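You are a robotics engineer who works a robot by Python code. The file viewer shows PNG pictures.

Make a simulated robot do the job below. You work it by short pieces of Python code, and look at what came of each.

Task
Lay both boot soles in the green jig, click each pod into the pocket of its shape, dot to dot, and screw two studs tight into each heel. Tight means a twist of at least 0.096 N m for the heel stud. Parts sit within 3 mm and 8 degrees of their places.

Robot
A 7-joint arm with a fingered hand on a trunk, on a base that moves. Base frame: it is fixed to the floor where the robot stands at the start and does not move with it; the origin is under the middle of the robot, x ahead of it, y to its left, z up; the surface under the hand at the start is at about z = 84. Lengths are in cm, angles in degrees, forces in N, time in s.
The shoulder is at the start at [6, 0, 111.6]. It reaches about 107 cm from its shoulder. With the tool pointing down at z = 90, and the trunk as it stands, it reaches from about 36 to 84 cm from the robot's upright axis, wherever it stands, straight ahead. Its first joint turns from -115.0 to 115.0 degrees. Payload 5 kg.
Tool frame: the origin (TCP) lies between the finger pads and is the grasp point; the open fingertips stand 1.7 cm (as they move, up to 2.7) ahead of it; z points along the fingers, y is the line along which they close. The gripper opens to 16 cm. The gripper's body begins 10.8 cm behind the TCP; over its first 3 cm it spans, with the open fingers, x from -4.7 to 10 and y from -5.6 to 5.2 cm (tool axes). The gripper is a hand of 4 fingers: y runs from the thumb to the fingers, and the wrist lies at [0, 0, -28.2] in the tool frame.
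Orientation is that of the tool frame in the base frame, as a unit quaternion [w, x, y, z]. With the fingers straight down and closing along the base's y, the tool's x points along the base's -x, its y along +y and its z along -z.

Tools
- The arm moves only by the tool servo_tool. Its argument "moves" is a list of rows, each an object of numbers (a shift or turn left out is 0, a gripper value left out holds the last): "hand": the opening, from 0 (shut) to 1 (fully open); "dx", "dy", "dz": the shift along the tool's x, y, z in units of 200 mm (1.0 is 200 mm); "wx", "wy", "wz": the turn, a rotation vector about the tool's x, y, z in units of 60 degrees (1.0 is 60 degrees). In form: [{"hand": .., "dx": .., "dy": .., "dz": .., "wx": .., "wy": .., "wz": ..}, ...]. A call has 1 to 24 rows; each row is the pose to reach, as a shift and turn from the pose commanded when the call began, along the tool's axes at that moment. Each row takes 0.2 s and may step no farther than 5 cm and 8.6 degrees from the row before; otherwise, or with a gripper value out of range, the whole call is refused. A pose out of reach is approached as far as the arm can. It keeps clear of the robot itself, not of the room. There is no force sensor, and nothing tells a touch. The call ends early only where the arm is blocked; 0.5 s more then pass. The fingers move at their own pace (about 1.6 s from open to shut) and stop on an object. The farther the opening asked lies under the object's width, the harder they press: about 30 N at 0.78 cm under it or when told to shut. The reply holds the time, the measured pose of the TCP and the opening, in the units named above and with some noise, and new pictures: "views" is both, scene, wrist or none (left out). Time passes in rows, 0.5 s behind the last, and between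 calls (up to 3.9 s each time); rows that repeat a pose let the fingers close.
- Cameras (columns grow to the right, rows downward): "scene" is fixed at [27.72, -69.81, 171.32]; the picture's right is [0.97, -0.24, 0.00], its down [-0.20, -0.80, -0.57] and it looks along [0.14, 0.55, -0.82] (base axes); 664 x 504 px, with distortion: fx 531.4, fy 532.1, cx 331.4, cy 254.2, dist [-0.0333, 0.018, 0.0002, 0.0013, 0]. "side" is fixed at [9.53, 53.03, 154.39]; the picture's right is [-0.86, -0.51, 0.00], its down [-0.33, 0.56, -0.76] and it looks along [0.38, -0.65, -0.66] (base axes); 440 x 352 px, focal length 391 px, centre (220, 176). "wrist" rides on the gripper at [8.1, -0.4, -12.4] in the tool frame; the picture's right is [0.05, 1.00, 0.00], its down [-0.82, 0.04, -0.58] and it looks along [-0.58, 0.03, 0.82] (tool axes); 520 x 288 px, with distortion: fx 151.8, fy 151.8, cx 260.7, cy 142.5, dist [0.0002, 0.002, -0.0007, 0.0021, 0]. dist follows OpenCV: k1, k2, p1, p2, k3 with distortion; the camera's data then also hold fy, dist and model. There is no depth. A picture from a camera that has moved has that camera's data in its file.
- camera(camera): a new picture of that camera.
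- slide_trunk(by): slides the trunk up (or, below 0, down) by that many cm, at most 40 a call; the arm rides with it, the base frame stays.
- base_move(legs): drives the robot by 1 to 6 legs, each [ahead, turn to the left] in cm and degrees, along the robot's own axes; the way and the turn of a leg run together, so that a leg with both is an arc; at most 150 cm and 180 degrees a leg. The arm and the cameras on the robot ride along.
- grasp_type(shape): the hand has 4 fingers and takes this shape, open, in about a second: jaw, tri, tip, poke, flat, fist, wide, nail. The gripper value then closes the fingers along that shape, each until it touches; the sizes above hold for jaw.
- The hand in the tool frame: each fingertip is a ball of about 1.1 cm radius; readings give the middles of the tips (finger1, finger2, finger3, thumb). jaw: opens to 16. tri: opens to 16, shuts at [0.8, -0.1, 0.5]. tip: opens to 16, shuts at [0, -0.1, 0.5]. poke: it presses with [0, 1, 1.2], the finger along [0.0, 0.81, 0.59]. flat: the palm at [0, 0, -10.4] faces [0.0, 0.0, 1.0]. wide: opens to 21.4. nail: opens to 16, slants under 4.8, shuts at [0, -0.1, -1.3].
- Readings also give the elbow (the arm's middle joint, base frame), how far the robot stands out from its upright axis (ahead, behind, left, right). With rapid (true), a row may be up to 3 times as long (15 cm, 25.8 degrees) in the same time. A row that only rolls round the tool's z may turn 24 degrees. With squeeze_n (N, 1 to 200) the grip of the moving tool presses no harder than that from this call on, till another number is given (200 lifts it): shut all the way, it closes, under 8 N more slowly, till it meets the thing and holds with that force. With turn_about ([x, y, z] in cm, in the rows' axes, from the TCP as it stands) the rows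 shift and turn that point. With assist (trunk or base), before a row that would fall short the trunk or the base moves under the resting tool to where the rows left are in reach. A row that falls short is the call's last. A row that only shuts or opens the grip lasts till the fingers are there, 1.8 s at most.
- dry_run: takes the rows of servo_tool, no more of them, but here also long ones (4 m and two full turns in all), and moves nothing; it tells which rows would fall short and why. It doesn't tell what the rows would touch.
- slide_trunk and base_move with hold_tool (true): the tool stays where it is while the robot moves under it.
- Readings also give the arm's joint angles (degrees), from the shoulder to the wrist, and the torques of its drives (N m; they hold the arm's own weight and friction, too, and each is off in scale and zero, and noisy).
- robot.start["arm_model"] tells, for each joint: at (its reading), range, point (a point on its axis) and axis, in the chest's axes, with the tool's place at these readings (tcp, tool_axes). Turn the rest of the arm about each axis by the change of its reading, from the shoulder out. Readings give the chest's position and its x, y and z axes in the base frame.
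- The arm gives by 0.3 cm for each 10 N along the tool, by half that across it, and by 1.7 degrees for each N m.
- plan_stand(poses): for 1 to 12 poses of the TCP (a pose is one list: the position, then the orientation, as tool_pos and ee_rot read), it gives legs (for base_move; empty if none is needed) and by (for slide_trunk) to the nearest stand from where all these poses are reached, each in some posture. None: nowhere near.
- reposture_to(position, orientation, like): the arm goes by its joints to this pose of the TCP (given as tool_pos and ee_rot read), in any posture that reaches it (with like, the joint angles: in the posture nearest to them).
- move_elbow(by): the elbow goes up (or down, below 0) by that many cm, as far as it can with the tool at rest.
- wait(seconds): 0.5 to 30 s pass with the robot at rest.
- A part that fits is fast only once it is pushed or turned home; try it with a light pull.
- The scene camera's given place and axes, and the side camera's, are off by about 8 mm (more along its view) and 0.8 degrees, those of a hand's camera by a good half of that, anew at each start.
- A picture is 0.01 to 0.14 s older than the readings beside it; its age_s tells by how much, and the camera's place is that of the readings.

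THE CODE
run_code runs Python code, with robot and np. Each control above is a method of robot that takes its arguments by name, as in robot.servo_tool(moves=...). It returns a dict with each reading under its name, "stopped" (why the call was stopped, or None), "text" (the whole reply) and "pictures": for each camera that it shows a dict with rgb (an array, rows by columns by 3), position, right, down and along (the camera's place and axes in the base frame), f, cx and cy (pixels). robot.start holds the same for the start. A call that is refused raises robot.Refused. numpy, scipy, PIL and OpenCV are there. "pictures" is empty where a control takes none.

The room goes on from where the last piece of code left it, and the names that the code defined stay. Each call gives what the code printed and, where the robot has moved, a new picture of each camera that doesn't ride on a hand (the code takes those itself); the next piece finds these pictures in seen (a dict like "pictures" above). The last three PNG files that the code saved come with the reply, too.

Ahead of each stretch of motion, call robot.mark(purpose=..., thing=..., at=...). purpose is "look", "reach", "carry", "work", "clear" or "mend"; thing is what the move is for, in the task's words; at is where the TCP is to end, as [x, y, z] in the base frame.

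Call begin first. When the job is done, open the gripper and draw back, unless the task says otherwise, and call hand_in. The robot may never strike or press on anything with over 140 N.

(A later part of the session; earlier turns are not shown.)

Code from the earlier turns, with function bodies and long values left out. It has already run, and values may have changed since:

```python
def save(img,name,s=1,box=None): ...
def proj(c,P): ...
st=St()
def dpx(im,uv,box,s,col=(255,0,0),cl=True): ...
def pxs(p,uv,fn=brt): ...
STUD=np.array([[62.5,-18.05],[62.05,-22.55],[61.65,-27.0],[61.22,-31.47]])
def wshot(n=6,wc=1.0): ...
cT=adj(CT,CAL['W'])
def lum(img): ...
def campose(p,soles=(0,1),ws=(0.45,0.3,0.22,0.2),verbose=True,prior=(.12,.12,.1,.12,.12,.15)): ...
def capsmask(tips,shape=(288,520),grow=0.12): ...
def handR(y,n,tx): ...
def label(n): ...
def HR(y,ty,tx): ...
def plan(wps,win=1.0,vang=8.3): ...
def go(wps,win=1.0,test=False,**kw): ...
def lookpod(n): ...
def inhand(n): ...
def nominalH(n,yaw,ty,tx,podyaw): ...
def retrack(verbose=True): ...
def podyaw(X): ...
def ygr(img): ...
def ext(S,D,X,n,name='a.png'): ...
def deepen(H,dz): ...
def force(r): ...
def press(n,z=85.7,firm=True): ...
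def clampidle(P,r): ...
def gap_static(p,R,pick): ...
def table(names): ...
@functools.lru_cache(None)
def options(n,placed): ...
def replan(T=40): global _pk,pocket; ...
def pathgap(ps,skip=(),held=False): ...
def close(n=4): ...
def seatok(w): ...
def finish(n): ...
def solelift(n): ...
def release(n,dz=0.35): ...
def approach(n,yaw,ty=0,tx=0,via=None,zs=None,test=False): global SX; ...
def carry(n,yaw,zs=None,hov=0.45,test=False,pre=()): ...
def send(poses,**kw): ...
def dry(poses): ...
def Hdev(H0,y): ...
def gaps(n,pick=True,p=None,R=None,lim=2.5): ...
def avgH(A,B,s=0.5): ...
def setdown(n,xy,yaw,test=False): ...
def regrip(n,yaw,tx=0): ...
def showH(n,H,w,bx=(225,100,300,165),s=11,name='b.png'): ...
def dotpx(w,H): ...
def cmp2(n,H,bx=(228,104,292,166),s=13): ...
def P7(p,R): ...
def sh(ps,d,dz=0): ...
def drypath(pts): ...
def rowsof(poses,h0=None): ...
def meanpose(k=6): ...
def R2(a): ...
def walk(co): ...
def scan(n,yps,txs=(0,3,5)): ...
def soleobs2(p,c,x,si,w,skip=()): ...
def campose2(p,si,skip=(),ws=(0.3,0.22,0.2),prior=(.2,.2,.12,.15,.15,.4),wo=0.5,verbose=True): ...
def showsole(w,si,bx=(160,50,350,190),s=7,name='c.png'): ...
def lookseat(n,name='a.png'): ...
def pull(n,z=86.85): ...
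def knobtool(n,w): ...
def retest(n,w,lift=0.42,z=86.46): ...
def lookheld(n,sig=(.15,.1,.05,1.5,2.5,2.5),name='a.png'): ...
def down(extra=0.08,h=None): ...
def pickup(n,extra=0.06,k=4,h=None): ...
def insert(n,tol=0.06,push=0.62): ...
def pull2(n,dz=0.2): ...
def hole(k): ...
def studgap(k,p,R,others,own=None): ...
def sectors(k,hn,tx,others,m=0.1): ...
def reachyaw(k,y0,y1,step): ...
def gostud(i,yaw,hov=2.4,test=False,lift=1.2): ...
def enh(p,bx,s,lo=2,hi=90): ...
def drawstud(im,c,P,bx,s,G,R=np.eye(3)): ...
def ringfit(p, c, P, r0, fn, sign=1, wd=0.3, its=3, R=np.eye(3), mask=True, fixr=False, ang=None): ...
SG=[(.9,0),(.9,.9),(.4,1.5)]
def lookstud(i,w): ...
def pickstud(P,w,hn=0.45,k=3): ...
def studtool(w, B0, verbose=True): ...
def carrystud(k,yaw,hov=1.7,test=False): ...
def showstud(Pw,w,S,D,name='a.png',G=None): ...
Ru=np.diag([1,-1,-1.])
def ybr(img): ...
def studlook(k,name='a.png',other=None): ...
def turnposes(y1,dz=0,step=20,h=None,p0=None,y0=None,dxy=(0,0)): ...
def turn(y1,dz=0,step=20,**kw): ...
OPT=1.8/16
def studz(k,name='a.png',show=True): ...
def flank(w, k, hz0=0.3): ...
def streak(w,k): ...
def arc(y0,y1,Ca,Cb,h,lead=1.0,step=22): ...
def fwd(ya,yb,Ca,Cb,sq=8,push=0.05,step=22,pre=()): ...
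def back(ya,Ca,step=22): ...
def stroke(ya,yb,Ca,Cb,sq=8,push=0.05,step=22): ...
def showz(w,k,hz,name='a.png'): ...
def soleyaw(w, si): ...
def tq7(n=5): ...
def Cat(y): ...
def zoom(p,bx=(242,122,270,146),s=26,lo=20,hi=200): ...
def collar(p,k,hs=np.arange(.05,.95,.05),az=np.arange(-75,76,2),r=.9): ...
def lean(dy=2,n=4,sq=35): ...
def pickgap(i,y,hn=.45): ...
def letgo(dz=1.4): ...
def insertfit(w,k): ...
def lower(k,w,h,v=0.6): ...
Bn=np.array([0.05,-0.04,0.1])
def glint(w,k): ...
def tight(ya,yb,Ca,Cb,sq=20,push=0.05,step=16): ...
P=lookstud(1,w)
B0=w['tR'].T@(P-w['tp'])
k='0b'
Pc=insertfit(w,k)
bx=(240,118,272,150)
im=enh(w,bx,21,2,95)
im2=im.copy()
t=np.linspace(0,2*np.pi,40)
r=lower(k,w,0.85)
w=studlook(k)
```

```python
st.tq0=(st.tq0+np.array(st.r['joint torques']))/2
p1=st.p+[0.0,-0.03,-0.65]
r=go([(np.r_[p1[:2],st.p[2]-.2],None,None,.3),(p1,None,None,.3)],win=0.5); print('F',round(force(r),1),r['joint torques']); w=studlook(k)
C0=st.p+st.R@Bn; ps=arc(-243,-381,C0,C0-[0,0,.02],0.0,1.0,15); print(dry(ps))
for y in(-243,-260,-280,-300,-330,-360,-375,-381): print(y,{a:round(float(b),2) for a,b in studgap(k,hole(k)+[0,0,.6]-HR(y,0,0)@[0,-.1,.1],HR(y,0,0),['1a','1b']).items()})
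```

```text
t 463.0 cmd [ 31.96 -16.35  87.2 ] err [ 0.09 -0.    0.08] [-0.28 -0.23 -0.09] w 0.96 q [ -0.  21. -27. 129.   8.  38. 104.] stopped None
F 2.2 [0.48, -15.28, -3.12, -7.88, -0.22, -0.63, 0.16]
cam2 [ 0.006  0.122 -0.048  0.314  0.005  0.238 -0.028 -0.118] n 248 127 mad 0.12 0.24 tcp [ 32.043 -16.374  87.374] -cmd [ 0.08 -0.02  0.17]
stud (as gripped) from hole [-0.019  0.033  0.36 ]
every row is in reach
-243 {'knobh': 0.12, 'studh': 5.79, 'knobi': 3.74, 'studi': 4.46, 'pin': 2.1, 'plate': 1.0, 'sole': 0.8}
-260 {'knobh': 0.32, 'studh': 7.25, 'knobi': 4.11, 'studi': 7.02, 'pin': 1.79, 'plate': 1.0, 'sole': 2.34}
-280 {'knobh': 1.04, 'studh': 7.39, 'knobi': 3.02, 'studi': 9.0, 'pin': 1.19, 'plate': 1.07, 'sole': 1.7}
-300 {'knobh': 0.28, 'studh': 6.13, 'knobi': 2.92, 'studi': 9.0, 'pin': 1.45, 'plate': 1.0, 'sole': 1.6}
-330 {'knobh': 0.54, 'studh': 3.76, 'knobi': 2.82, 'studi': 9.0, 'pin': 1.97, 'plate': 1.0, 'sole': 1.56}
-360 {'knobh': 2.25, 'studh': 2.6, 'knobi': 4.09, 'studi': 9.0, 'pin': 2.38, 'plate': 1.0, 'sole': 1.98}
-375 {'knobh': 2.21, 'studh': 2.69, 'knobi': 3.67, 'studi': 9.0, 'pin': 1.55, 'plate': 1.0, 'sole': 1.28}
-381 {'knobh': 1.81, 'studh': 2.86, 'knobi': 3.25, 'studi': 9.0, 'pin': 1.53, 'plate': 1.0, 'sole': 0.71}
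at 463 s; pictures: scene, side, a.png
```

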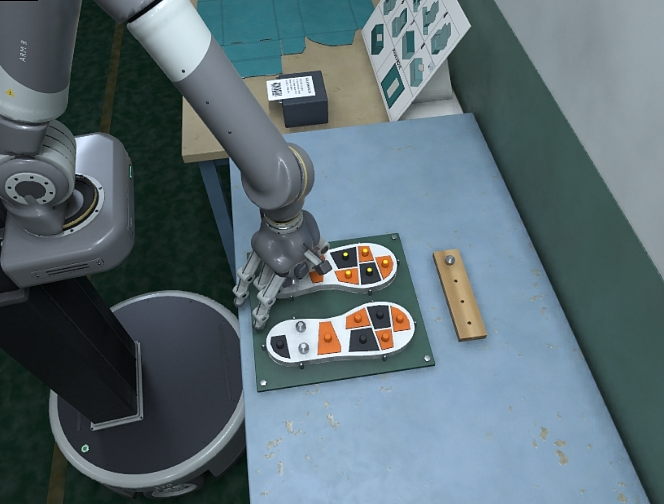

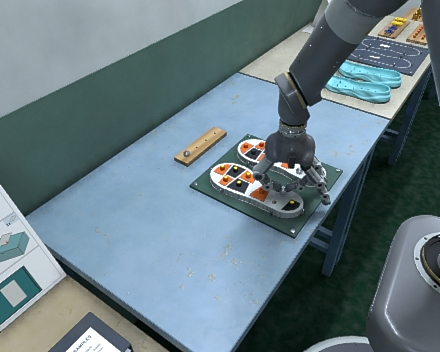

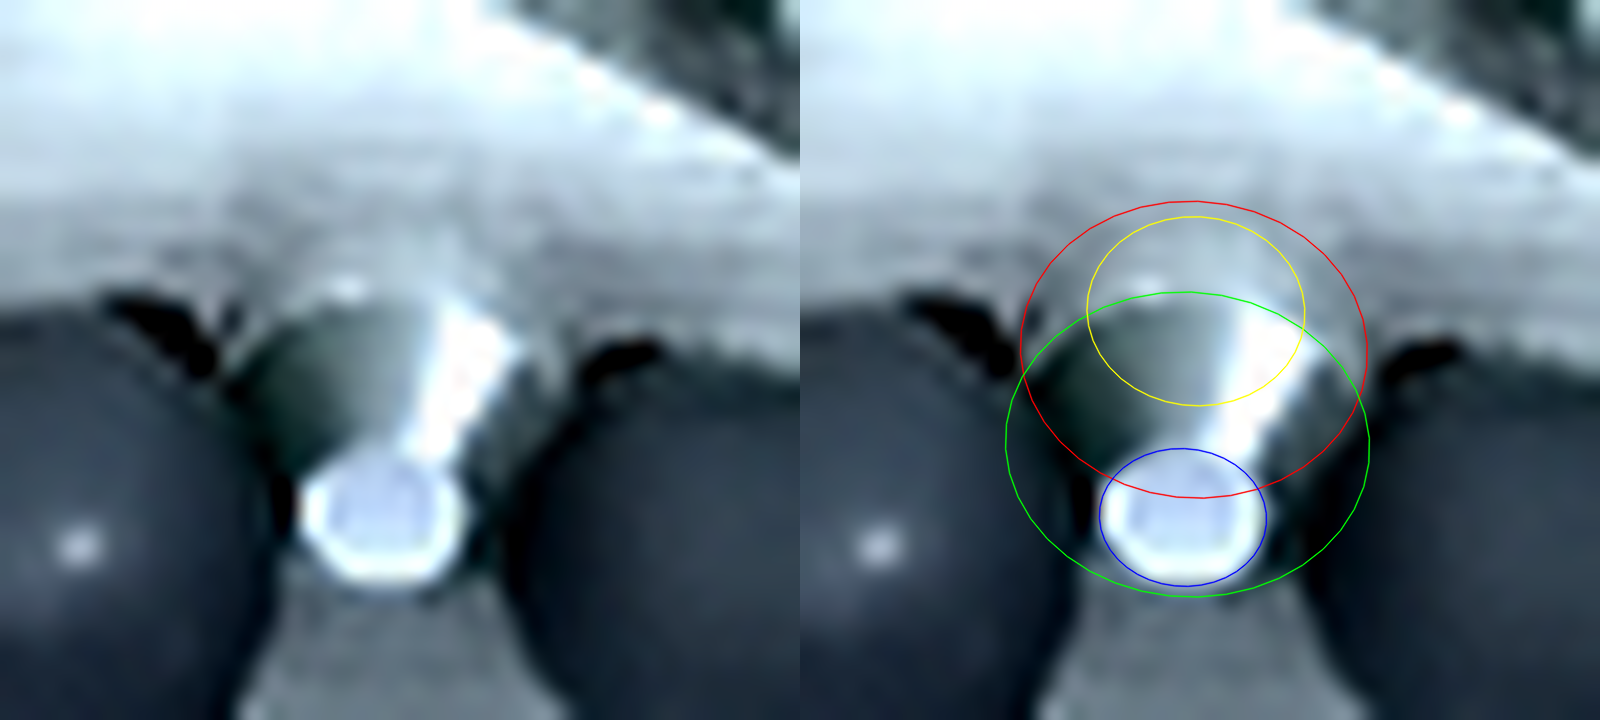

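```python
st.turned=0; robot.mark(purpose='work',thing='heel stud',at=[float(a) for a in st.p])
ps=arc(-243,-381,C0,C0-[0,0,.08],0.0,4.0,15)
r=send(ps,rapid=True); st.yaw=-381; st.turned+=138; print('F',round(force(r),1),r['joint torques'],r['fingertips']); w=studlook(k); print('hole in tool',(w['tR'].T@(hole(k)+st.HO-w['tp'])).round(3)); print(glint(w,k))
```

```text
t 465.8 cmd [ 32.08 -16.36  87.12] err [ 0.14 -0.03  0.19] [-0.15 -0.2   0.15] w 0.96 q [-42.  80. -91. 129.  50. 102. 172.] stopped None
F -14.1 [1.31, -17.06, -11.3, -1.49, -0.41, -0.3, 0.07] [[2.98, 10.17, 0.07], [0.03, 1.42, -1.19], [-2.95, 10.15, 0.22], [0.01, -1.88, -1.45]]
cam2 [ 0.189  0.049  0.01   0.073  0.01  -0.012 -0.01  -0.134] n 219 114 mad 0.13 0.25 tcp [ 32.248 -16.218  87.294] -cmd [0.17 0.14 0.17]
stud (as gripped) from hole [-0.031  0.012  0.28 ]
hole in tool [-0.013 -0.15   0.93 ]
(array([1.412, 0.394]), 0.903)
at 466 s; pictures: scene, side, a.png
```

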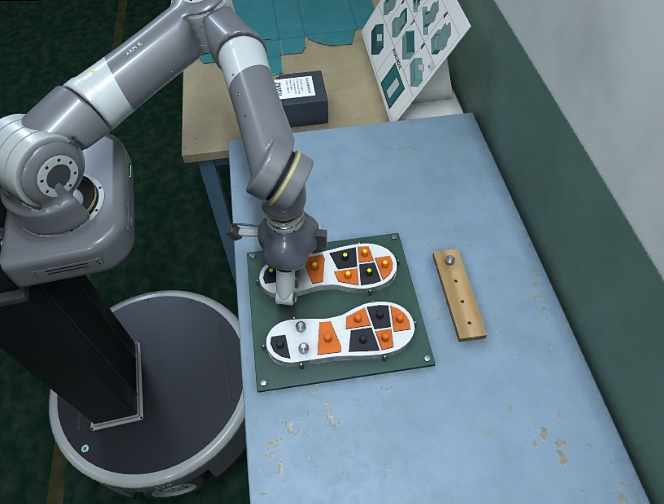

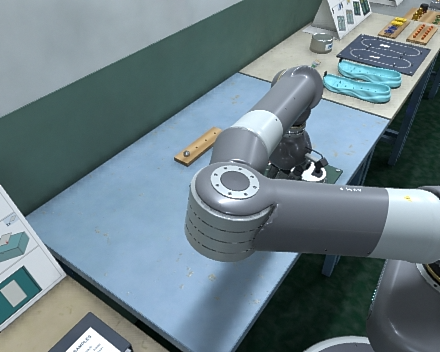

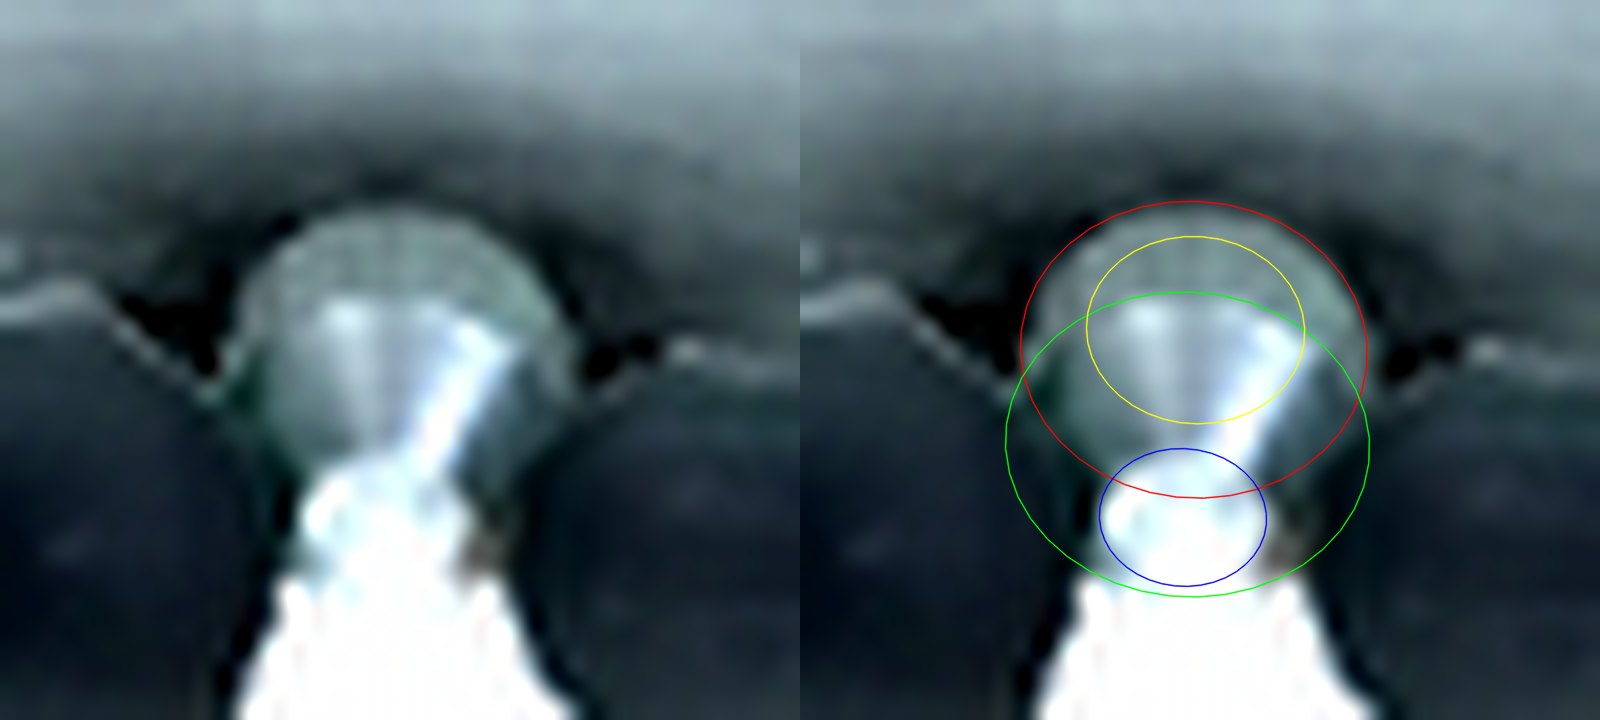

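```python
print(st.r['elbow'])
Ca=np.r_[C0[:2]+[0.01,-0.02],87.13]; Cb=np.r_[C0[:2]+[0.02,-0.01],87.13]
ps=back(-243,Ca); print(dry(ps)); r=send(ps,rapid=True); st.yaw=-243; print(r['elbow'],r['joint angles'])
w=studz(k,show=False); print(glint(w,k)); save(zoom(w,hi=200),'a.png')
```

```text
[26.1, 22.82, 118.31]
every row is in reach
t 468.5 cmd [ 31.97 -16.37  87.23] err [ 0.18 -0.    0.02] [ 0.23 -0.28  0.33] w 1.84 q [-38.  51. -76. 129.  46.  67.  56.] stopped None
[21.47, 15.79, 135.6] [-38.1, 50.8, -75.8, 128.9, 45.6, 66.9, 56.4]
cam2 [-0.177 -0.058  0.052  0.26  -0.014  0.056 -0.048 -0.128] n 249 128 mad 0.12 0.26 tcp [ 32.224 -16.385  87.203] -cmd [ 0.26 -0.02 -0.03]
hole in tool [-0.03   0.009  0.839]
(array([0.431, 0.484]), 0.458)
at 468 s; pictures: scene, side, a.png
```

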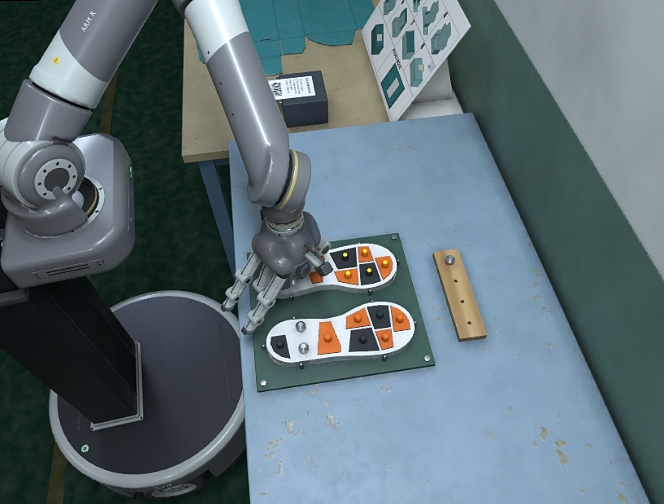

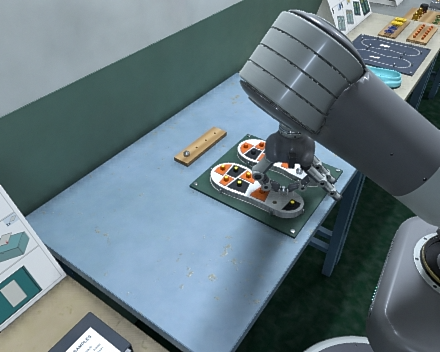

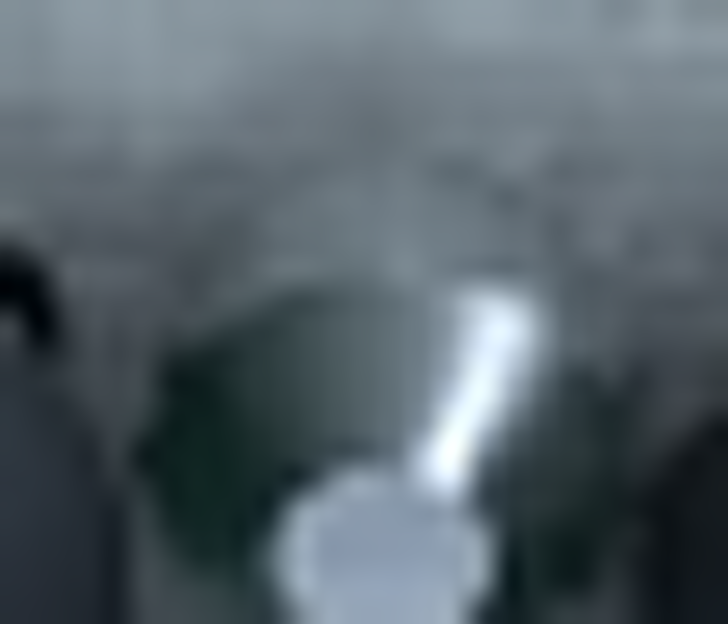

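```python
Ca[:2]+=[-0.13,-0.03]
r=fwd(-243,-375,Ca,Cb,sq=8,push=0.05,pre=[(Ca-HR(-243,0,0)@Bn,HR(-243,0,0),OPT)]); print(r['elbow'])
for i in range(2):
    dz=np.array([0,0,-0.02*(i+1)]); r=stroke(-243,-375,Ca+dz,Cb+dz,sq=8,push=0.05); print(r['elbow'])
w=studz(k,show=False); print(glint(w,k)); save(zoom(w,hi=200),'a.png')
```

```text
t 471.1 cmd [ 32.1  -16.36  87.18] err [ 0.12 -0.16  0.24] [-0.04 -0.34 -0.17] w 0.97 q [-42.  82. -93. 129.  49. 106. 165.] stopped None
turned 270 F -17.9 [[3.03, 9.73, 0.34], [0.02, 1.49, -1.27], [-3.03, 9.5, 0.39], [0.03, -1.83, -1.34]] [1.17, -17.81, -12.42, -1.62, -0.16, -0.38, 0.12]
[26.07, 22.56, 117.0]
t 475.8 cmd [ 32.1  -16.36  87.16] err [ 0.25 -0.08  0.16] [-0.14 -0.21 -0.4 ] w 0.98 q [-42.  82. -92. 129.  50. 105. 165.] stopped None
turned 402 F -17.4 [[3.01, 9.56, 0.37], [0.02, 1.49, -1.27], [-3.05, 10.48, 0.03], [0.04, -1.88, -1.47]] [0.93, -17.74, -12.25, -1.28, -0.08, -0.29, 0.08]
[26.27, 22.59, 117.1]
t 480.3 cmd [ 32.1  -16.36  87.14] err [ 0.25 -0.05  0.15] [ 0.15 -0.6  -0.29] w 1.05 q [-42.  82. -92. 129.  49. 105. 165.] stopped None
turned 534 F -16.6 [[3.0, 9.48, 0.52], [0.02, 1.49, -1.27], [-3.01, 9.7, 0.37], [0.04, -1.88, -1.47]] [0.76, -17.51, -12.08, -1.49, -0.13, -0.11, 0.1]
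[26.39, 22.43, 116.96]
cam2 [ 0.138  0.129 -0.055  0.3   -0.021  0.213 -0.025 -0.117] n 246 120 mad 0.14 0.25 tcp [ 32.289 -16.233  87.178] -cmd [0.19 0.13 0.04]
hole in tool [ 0.045 -0.153  0.813]
(array([1.512, 0.754]), 1.133)
at 480 s; pictures: scene, side, a.png
```

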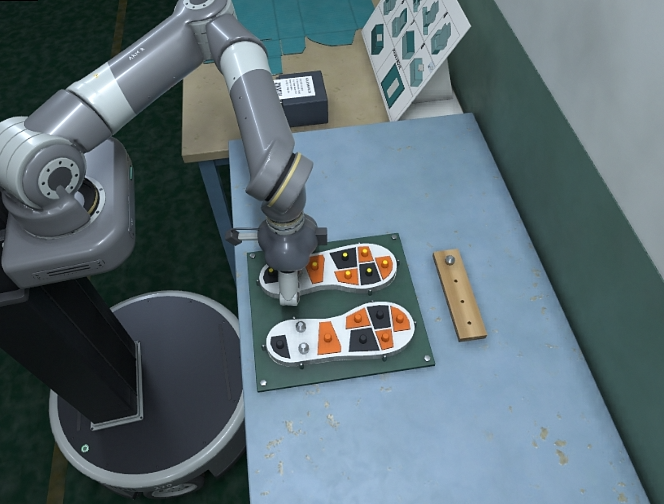

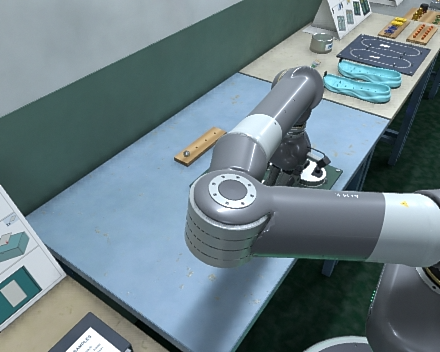

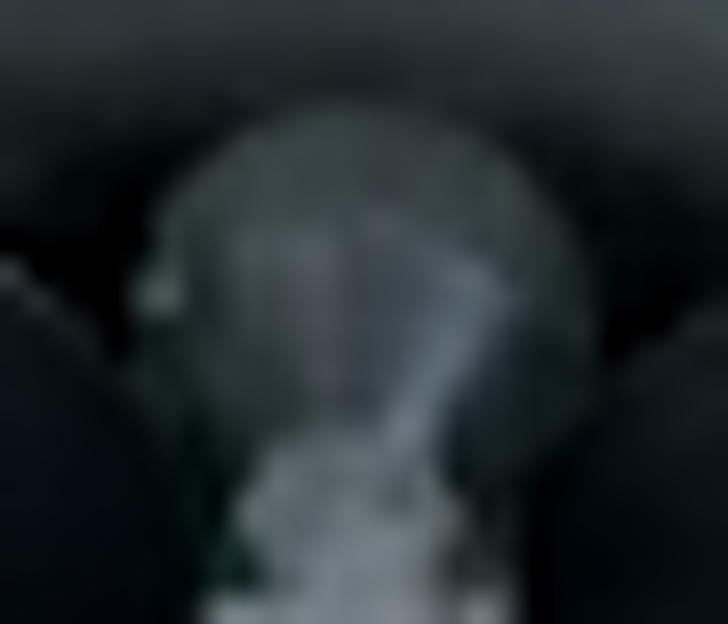

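```python
def foot(w,k):
    Hk=hole(k)+st.HO; d=w['c']['C']-Hk; a0=np.arctan2(d[1],d[0]); hs=np.arange(-.6,.9,.02)
    v=np.mean([pxs(w,proj(w['c'],Hk+.9*np.array([np.cos(a),np.sin(a),0])+hs[:,None]*[0,0,1]),lum) for a in a0+np.radians(np.arange(-30,31,5))],0)
    g=np.gradient(v); wt=np.clip(g-.6*g.max(),0,None); return round(float((wt*hs).sum()/wt.sum()),3)
print('foot',foot(w,k))
for i in range(6):
    dz=np.array([0,0,-min(.06+0.02*i,.12)]); r=stroke(-243,-375,Ca+dz,Cb+dz,sq=8,push=0.05)
w1=w; w=studz(k,show=False); print('foot',foot(w,k)); save(np.hstack([zoom(w1,hi=140),zoom(w,hi=140)]),'a.png')
```

```text
foot 0.239
t 485.2 cmd [ 32.1  -16.36  87.12] err [ 0.23 -0.05  0.18] [-0.16 -0.33  0.05] w 0.92 q [-42.  82. -92. 129.  50. 105. 165.] stopped None
turned 666 F -16.9 [[3.06, 9.49, 0.36], [0.02, 1.49, -1.27], [-3.0, 9.56, 0.38], [0.04, -1.88, -1.47]] [0.94, -17.73, -11.99, -1.58, -0.15, -0.24, 0.09]
t 490.0 cmd [ 32.1  -16.36  87.1 ] err [0.13 0.04 0.09] [-0.4  -0.41 -0.4 ] w 1.0 q [-42.  83. -92. 129.  50. 105. 165.] stopped None
turned 798 F -18.5 [[3.06, 9.49, 0.36], [0.02, 1.49, -1.27], [-3.08, 10.0, 0.33], [-0.05, -1.77, -1.44]] [0.67, -17.79, -12.74, -1.22, 0.06, -0.02, 0.12]
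t 494.9 cmd [ 32.1  -16.36  87.08] err [0.13 0.08 0.08] [-0.04 -0.34 -0.51] w 0.99 q [-42.  82. -92. 129.  50. 105. 166.] stopped None
turned 930 F -17.8 [[2.95, 10.01, 0.25], [0.02, 1.49, -1.27], [-3.0, 9.55, 0.4], [-0.05, -1.77, -1.44]] [0.34, -18.21, -11.81, -2.04, 0.12, 0.17, 0.11]
t 499.6 cmd [ 32.1  -16.36  87.06] err [0.13 0.05 0.1 ] [ 0.1  -0.13 -0.63] w 0.93 q [-42.  82. -92. 129.  49. 106. 165.] stopped None
turned 1062 F -15.6 [[3.02, 10.49, 0.08], [-0.04, 1.4, -1.11], [-3.07, 9.45, 0.46], [0.04, -1.9, -1.36]] [-0.47, -17.0, -12.01, -0.95, -0.28, 0.02, 0.18]
t 504.6 cmd [ 32.1  -16.36  87.06] err [ 0.17 -0.08  0.07] [ 0.01  0.11 -0.17] w 0.98 q [-42.  82. -92. 128.  49. 106. 165.] stopped None
turned 1194 F -19.6 [[2.95, 9.73, 0.42], [-0.1, 1.55, -1.2], [-3.03, 9.5, 0.37], [-0.01, -1.83, -1.4]] [-0.59, -17.47, -13.61, -1.46, 0.14, 0.06, 0.15]
t 509.5 cmd [ 32.1  -16.36  87.06] err [ 0.18 -0.1   0.04] [ 0.3  -0.39 -0.29] w 0.89 q [-42.  82. -92. 129.  50. 105. 165.] stopped None
turned 1326 F -17.1 [[3.01, 9.63, 0.39], [-0.1, 1.55, -1.2], [-3.01, 9.41, 0.37], [-0.01, -1.83, -1.4]] [0.2, -16.59, -13.05, -1.73, -0.02, -0.56, 0.16]
cam2 [ 0.178  0.076 -0.005  0.159 -0.072  0.258 -0.022 -0.114] n 244 118 mad 0.14 0.24 tcp [ 32.212 -16.262  87.059] -cmd [ 0.12  0.1  -0.  ]
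hole in tool [-0.021 -0.103  0.695]
foot 0.853
at 509 s; pictures: scene, side, a.png
```

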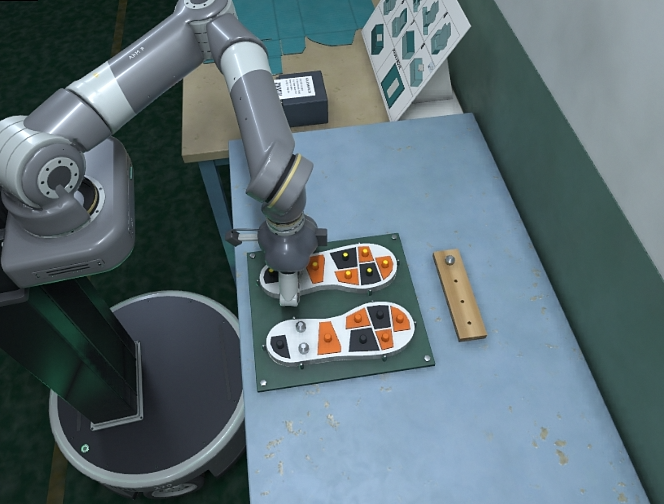

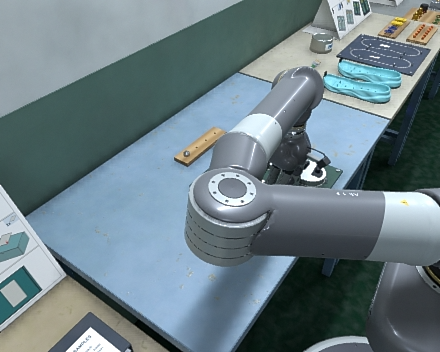

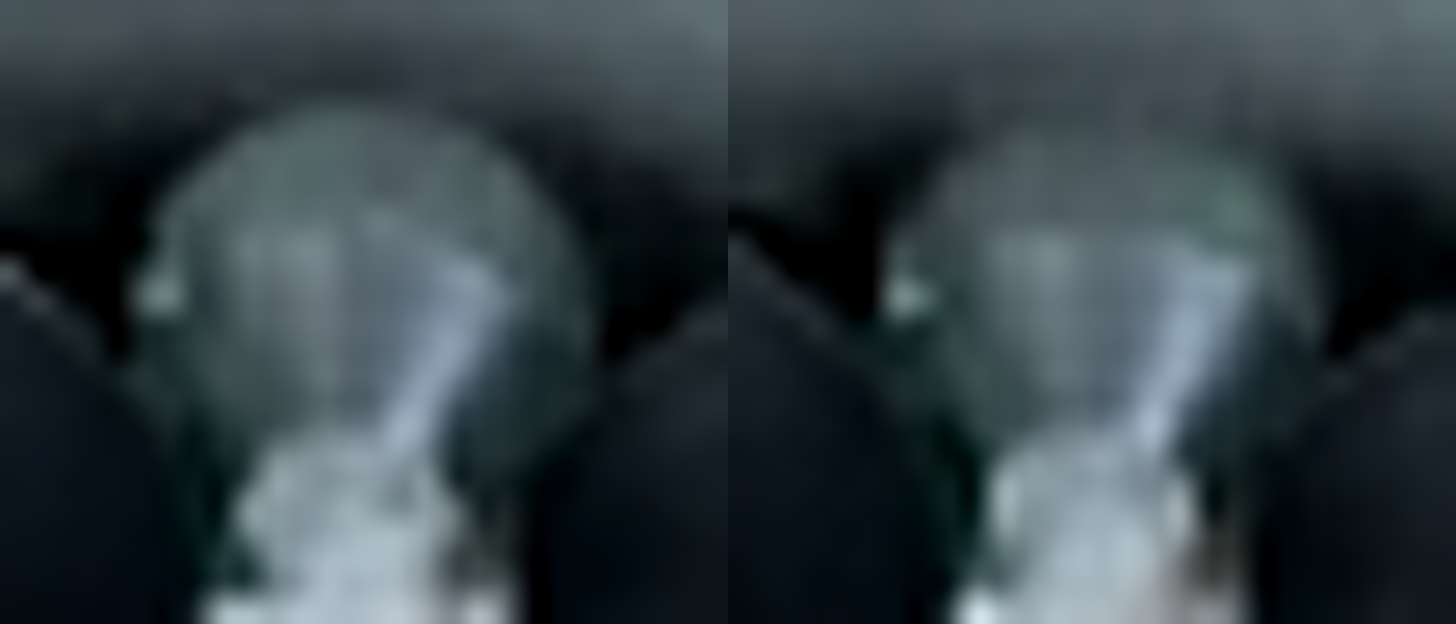

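```python
dz=np.array([0,0,-0.12]); r=tight(-243,-370,Ca+dz,Cb+dz,sq=25); tq7(2)
w1=w; w=studz(k,show=False); print('foot',foot(w,k)); save(np.hstack([zoom(w1,hi=140),zoom(w,hi=140)]),'a.png')
```

```text
t 515.2 cmd [ 32.09 -16.35  87.06] err [0.14 0.04 0.03] [-0.03 -0.34  0.13] w 0.64 q [-42.  81. -92. 129.  50. 104. 161.] stopped None
turned 1453 F -17.0 [[2.98, 9.36, 0.42], [-0.03, 1.37, -1.05], [-2.93, 9.51, 0.45], [-0.04, -1.9, -1.3]] [1.36, -16.82, -12.96, -1.43, -0.1, -0.45, 0.11]
q7 torque [0.11, 0.15, 0.16] mean 0.14
cam2 [ 0.121  0.015  0.035  0.11  -0.024  0.194 -0.003 -0.088] n 268 150 mad 0.13 0.22 tcp [ 32.246 -16.19   87.095] -cmd [0.15 0.16 0.04]
hole in tool [ 0.01  -0.179  0.731]
foot 0.299
at 516 s; pictures: scene, side, a.png
```

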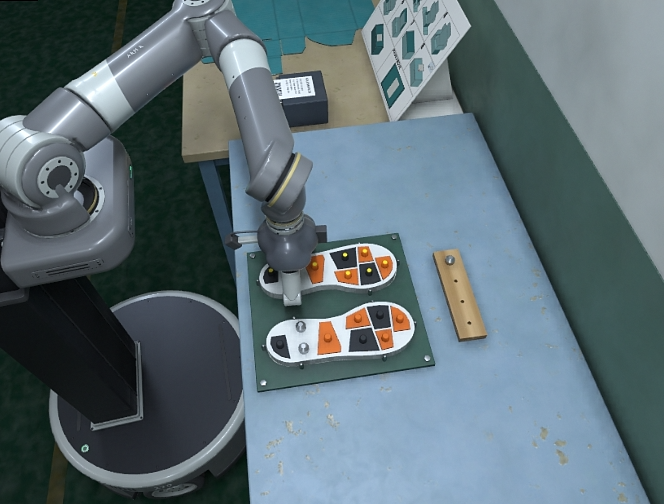

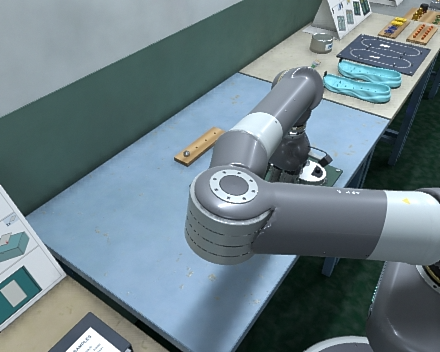

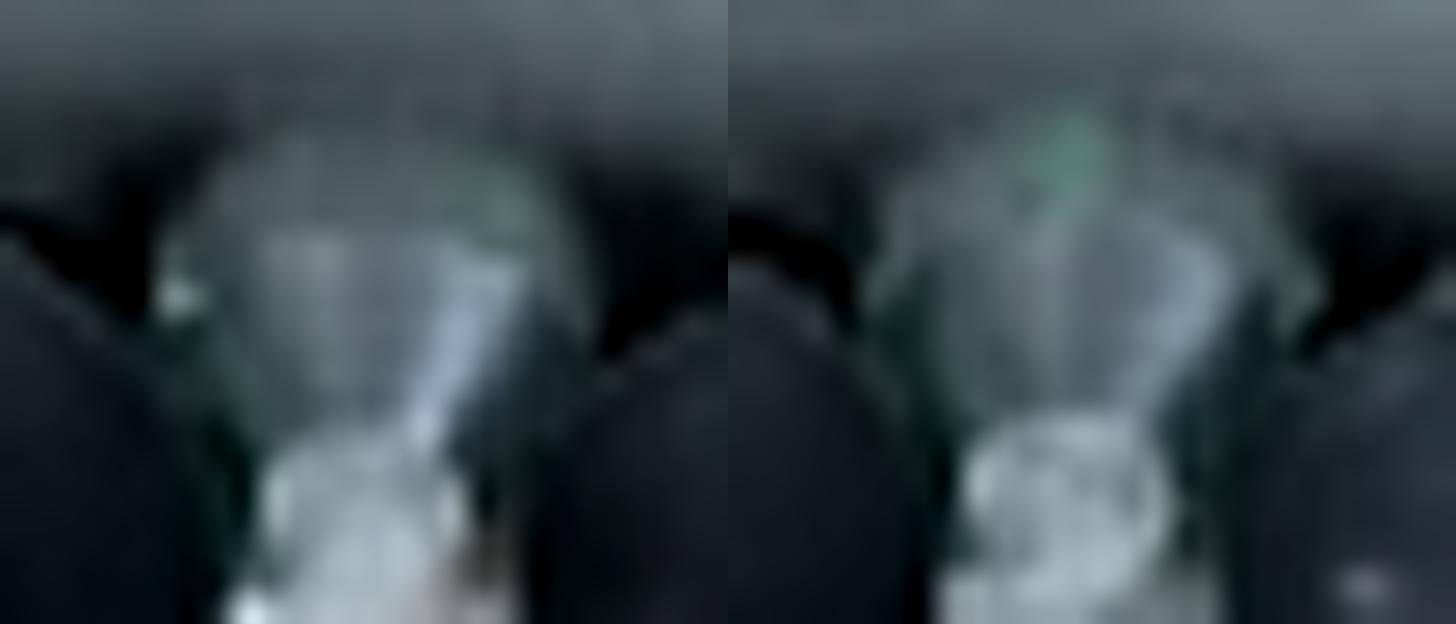

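```python
r=lean(4,6,sq=35); tq7(2)
```

```text
t 517.6 cmd [ 32.09 -16.36  87.06] err [0.14 0.02 0.04] [-0.13 -0.1   0.11] w 0.6 q [-42.  82. -92. 129.  50. 105. 164.] stopped None
[-42.0, 82.2, -92.0, 128.7, 49.7, 104.6, 164.3] [1.35, -16.8, -12.79, -1.76, 0.09, -0.34, 0.23] [[2.98, 9.36, 0.42], [-0.03, 1.37, -1.05], [-2.93, 9.51, 0.45], [0.03, -1.86, -1.34]]
q7 torque [0.23, 0.17, 0.19] mean 0.197
at 519 s; pictures: scene, side
```

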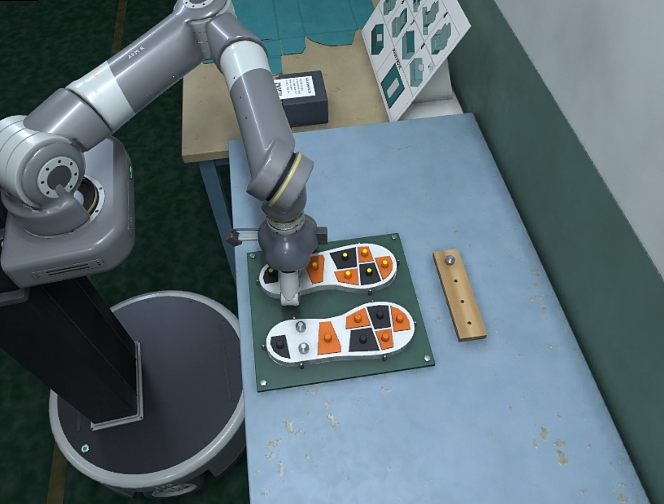

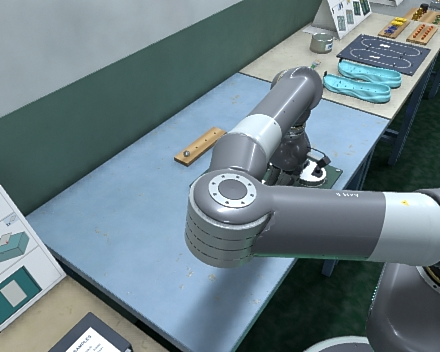

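```python
r=lean(4,6,sq=35); tq7(2)
```

```text
t 520.1 cmd [ 32.1  -16.36  87.06] err [0.14 0.05 0.03] [-0.1   0.13 -0.3 ] w 0.59 q [-42.  86. -94. 129.  49. 111. 165.] stopped None
[-41.6, 86.4, -94.1, 128.6, 48.6, 110.7, 165.2] [0.88, -17.13, -12.89, -0.46, -0.17, -0.36, 0.22] [[2.98, 9.36, 0.42], [-0.03, 1.37, -1.05], [-2.93, 9.51, 0.45], [0.03, -1.86, -1.34]]
q7 torque [0.22, 0.2, 0.22] mean 0.213
at 521 s; pictures: scene, side
```

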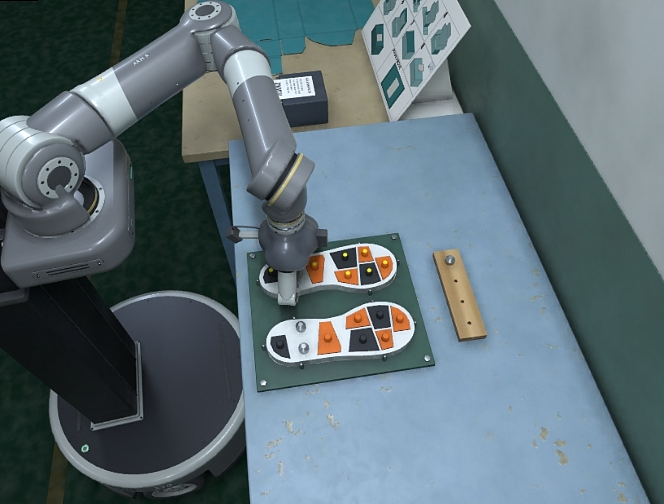

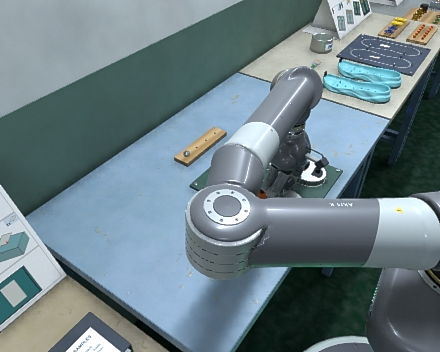

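```python
Ci=lambda y: Ca+(Cb-Ca)*(y+243)/(-132)+[0,0,-0.14]
r=tight(-322,-365,Ci(-322),Ci(-365),sq=35,push=0.03,step=9); tq7(2)
w1=w; w=studz(k,show=False); save(np.hstack([zoom(w1,hi=140),zoom(w,hi=140)]),'a.png')
```

```text
t 525.7 cmd [ 32.08 -16.35  87.06] err [0.03 0.   0.03] [0.   0.   0.07] w 0.45 q [-42.  83. -93. 129.  49. 106. 154.] stopped None
turned 1496 F -16.9 [[2.98, 9.44, 0.49], [-0.03, 1.37, -1.05], [-2.94, 9.64, 0.38], [0.03, -1.86, -1.34]] [0.64, -17.25, -12.23, -1.16, 0.18, 0.1, 0.24]
q7 torque [0.24, 0.27, 0.29] mean 0.267
cam2 [ 0.185  0.026 -0.057  0.173 -0.019  0.063 -0.026 -0.11 ] n 272 156 mad 0.16 0.19 tcp [ 32.116 -16.198  87.097] -cmd [0.04 0.15 0.04]
hole in tool [-0.108 -0.157  0.733]
at 527 s; pictures: scene, side, a.png
```

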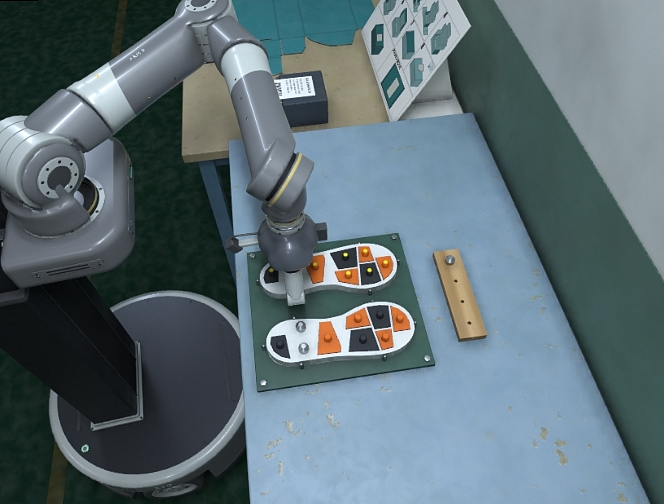

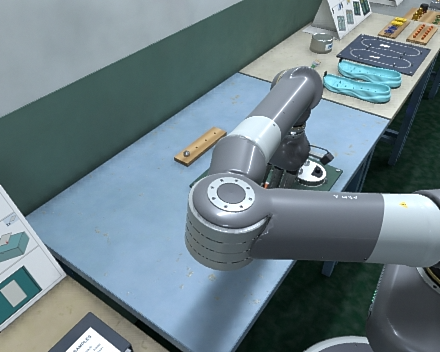

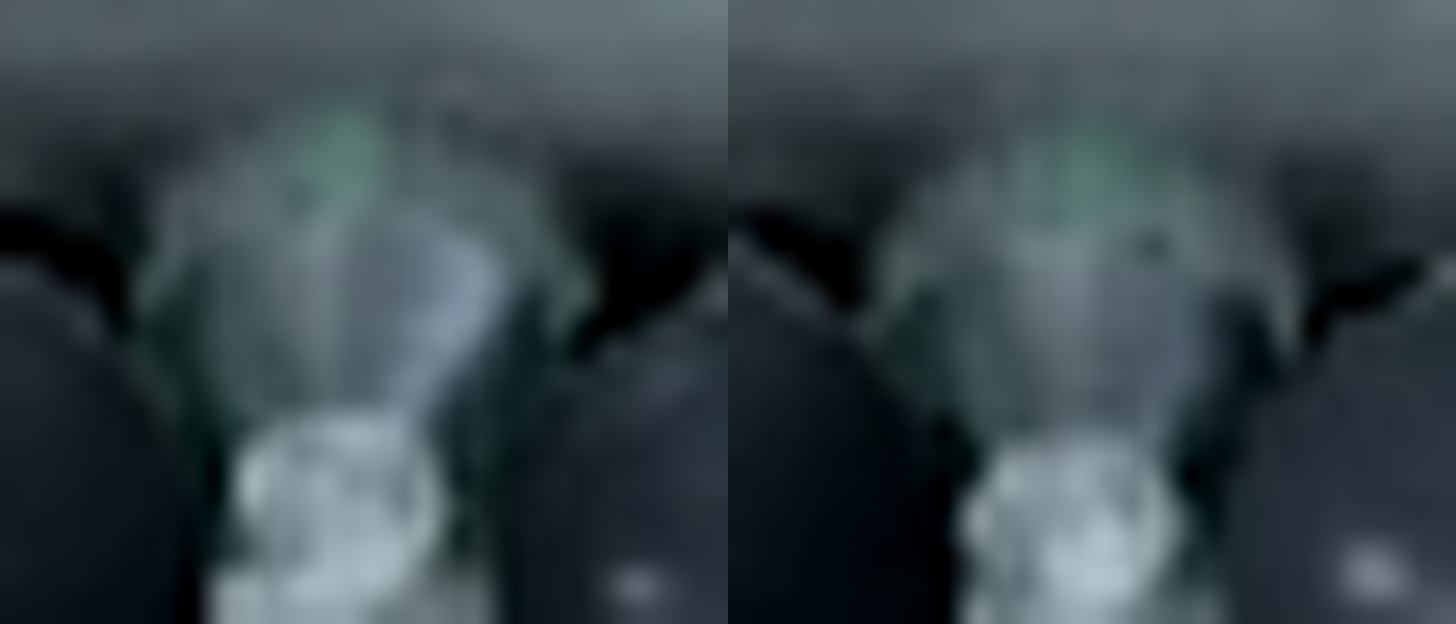

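```python
r=lean(4,6,sq=35); tq7(2)
```

```text
t 528.2 cmd [ 32.08 -16.36  87.06] err [0.03 0.05 0.03] [-0.13 -0.22  0.4 ] w 0.47 q [-42.  84. -93. 129.  50. 107. 157.] stopped None
[-42.0, 84.1, -93.0, 128.9, 49.5, 107.3, 157.4] [1.33, -17.1, -13.37, -0.97, 0.1, -0.2, 0.55] [[2.98, 9.44, 0.49], [-0.03, 1.37, -1.05], [-2.94, 9.64, 0.38], [0.03, -1.86, -1.34]]
q7 torque [0.55, 0.5, 0.49] mean 0.513
at 529 s; pictures: scene, side
```

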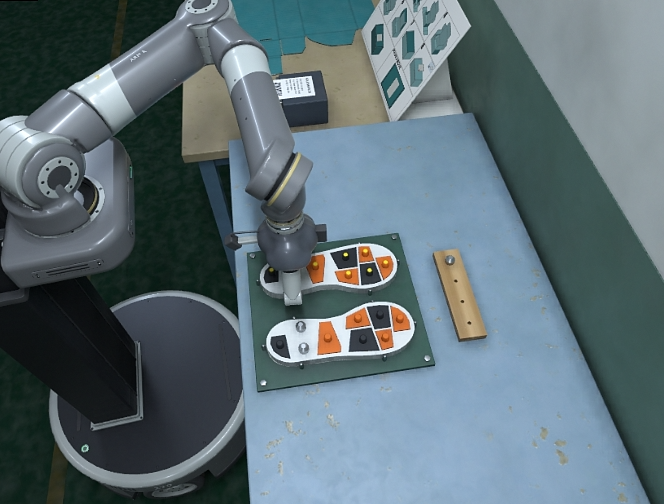

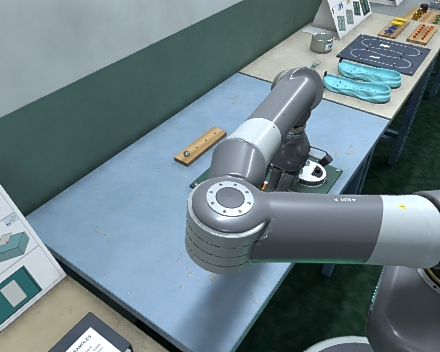

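```python
letgo()
for y in [-130,-135,-140,-145,-180,-185,-190,-195,-200,-205,-210,-215,-220]: print(y,pickgap(0,y)[0])
gostud(0,-135,test=True,lift=0.8); None
```

```text
t 531.1 cmd [ 32.08 -16.36  88.46] err [ 0.1  -0.09  0.  ] [-0.13 -0.22 -0.18] w 1.9 q [-42.  83. -94. 129.  48. 108. 158.] stopped None
-130 {'studh': 9.0, 'studi': 9.0, 'pin': 14.53, 'plate': 12.66, 'block': 2.48, 'sole': 15.22}
-135 {'studh': 9.0, 'studi': 9.0, 'pin': 13.74, 'plate': 11.98, 'block': 1.85, 'sole': 14.45}
-140 {'studh': 9.0, 'studi': 9.0, 'pin': 12.94, 'plate': 11.26, 'block': 1.15, 'sole': 13.66}
-145 {'studh': 9.0, 'studi': 9.0, 'pin': 12.12, 'plate': 10.51, 'block': 0.37, 'sole': 12.86}
-180 {'studh': 9.0, 'studi': 9.0, 'pin': 6.3, 'plate': 4.79, 'block': -1.1, 'sole': 7.1}
-185 {'studh': 9.0, 'studi': 9.0, 'pin': 5.32, 'plate': 3.97, 'block': -0.48, 'sole': 6.1}
-190 {'studh': 9.0, 'studi': 9.0, 'pin': 4.25, 'plate': 3.15, 'block': -1.1, 'sole': 5.03}
-195 {'studh': 9.0, 'studi': 9.0, 'pin': 3.24, 'plate': 2.33, 'block': -1.1, 'sole': 4.03}
-200 {'studh': 9.0, 'studi': 9.0, 'pin': 2.34, 'plate': 1.56, 'block': -1.1, 'sole': 3.12}
-205 {'studh': 9.0, 'studi': 9.0, 'pin': 1.44, 'plate': 0.85, 'block': -1.1, 'sole': 2.23}
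-210 {'studh': 9.0, 'studi': 9.0, 'pin': 0.79, 'plate': 0.24, 'block': -1.1, 'sole': 1.35}
-215 {'studh': 9.0, 'studi': 9.0, 'pin': 1.01, 'plate': -0.3, 'block': -1.1, 'sole': 0.68}
-220 {'studh': 9.0, 'studi': 9.0, 'pin': 1.9, 'plate': -0.59, 'block': -0.58, 'sole': 0.29}
24 {'rapid': True} every row is in reach
at 531 s; pictures: scene, side
```

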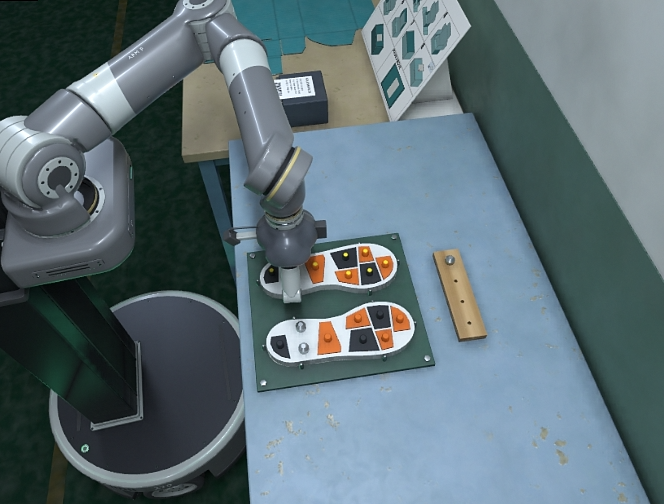

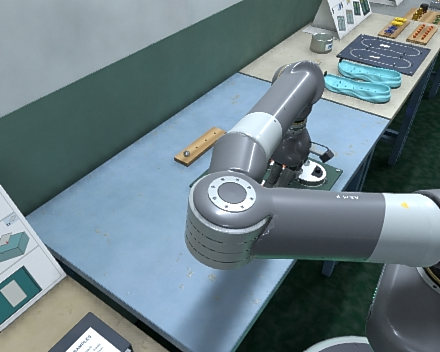

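```python
r=gostud(0,-136,lift=0.8); print(r['joint torques'],r['elbow'])
w=wshot(10); w['hm']=capsmask(r['fingertips']); campose(w); P=lookstud(0,w)
bx=(232,96,288,152); im=enh(w,bx,12,2,98); im2=im.copy(); drawstud(im2,w['c'],P,bx,12,SG); save(np.hstack([im,im2]),'a.png')
```

```text
t 536.3 cmd [ 62.57 -18.12  88.35] err [ 0.13 -0.07 -0.1 ] [-0.09  0.21  0.2 ] w 2.32 q [ -6.  61. -42.  64.  15.  81. -11.] stopped None
[-0.42, -31.73, -8.4, -9.75, 0.06, -0.14, 0.15] [30.08, 1.07, 128.05]
cam [ 0.139 -0.123 -0.165  0.013  0.03   0.049 -0.066] n 120 mad 0.13 tcp [ 62.777 -18.051  88.282] -cmd [ 0.21  0.07 -0.07]
stud [ 62.515 -18.06   86.05 ] 0.898 0.02 60
at 536 s; pictures: scene, side, a.png
```

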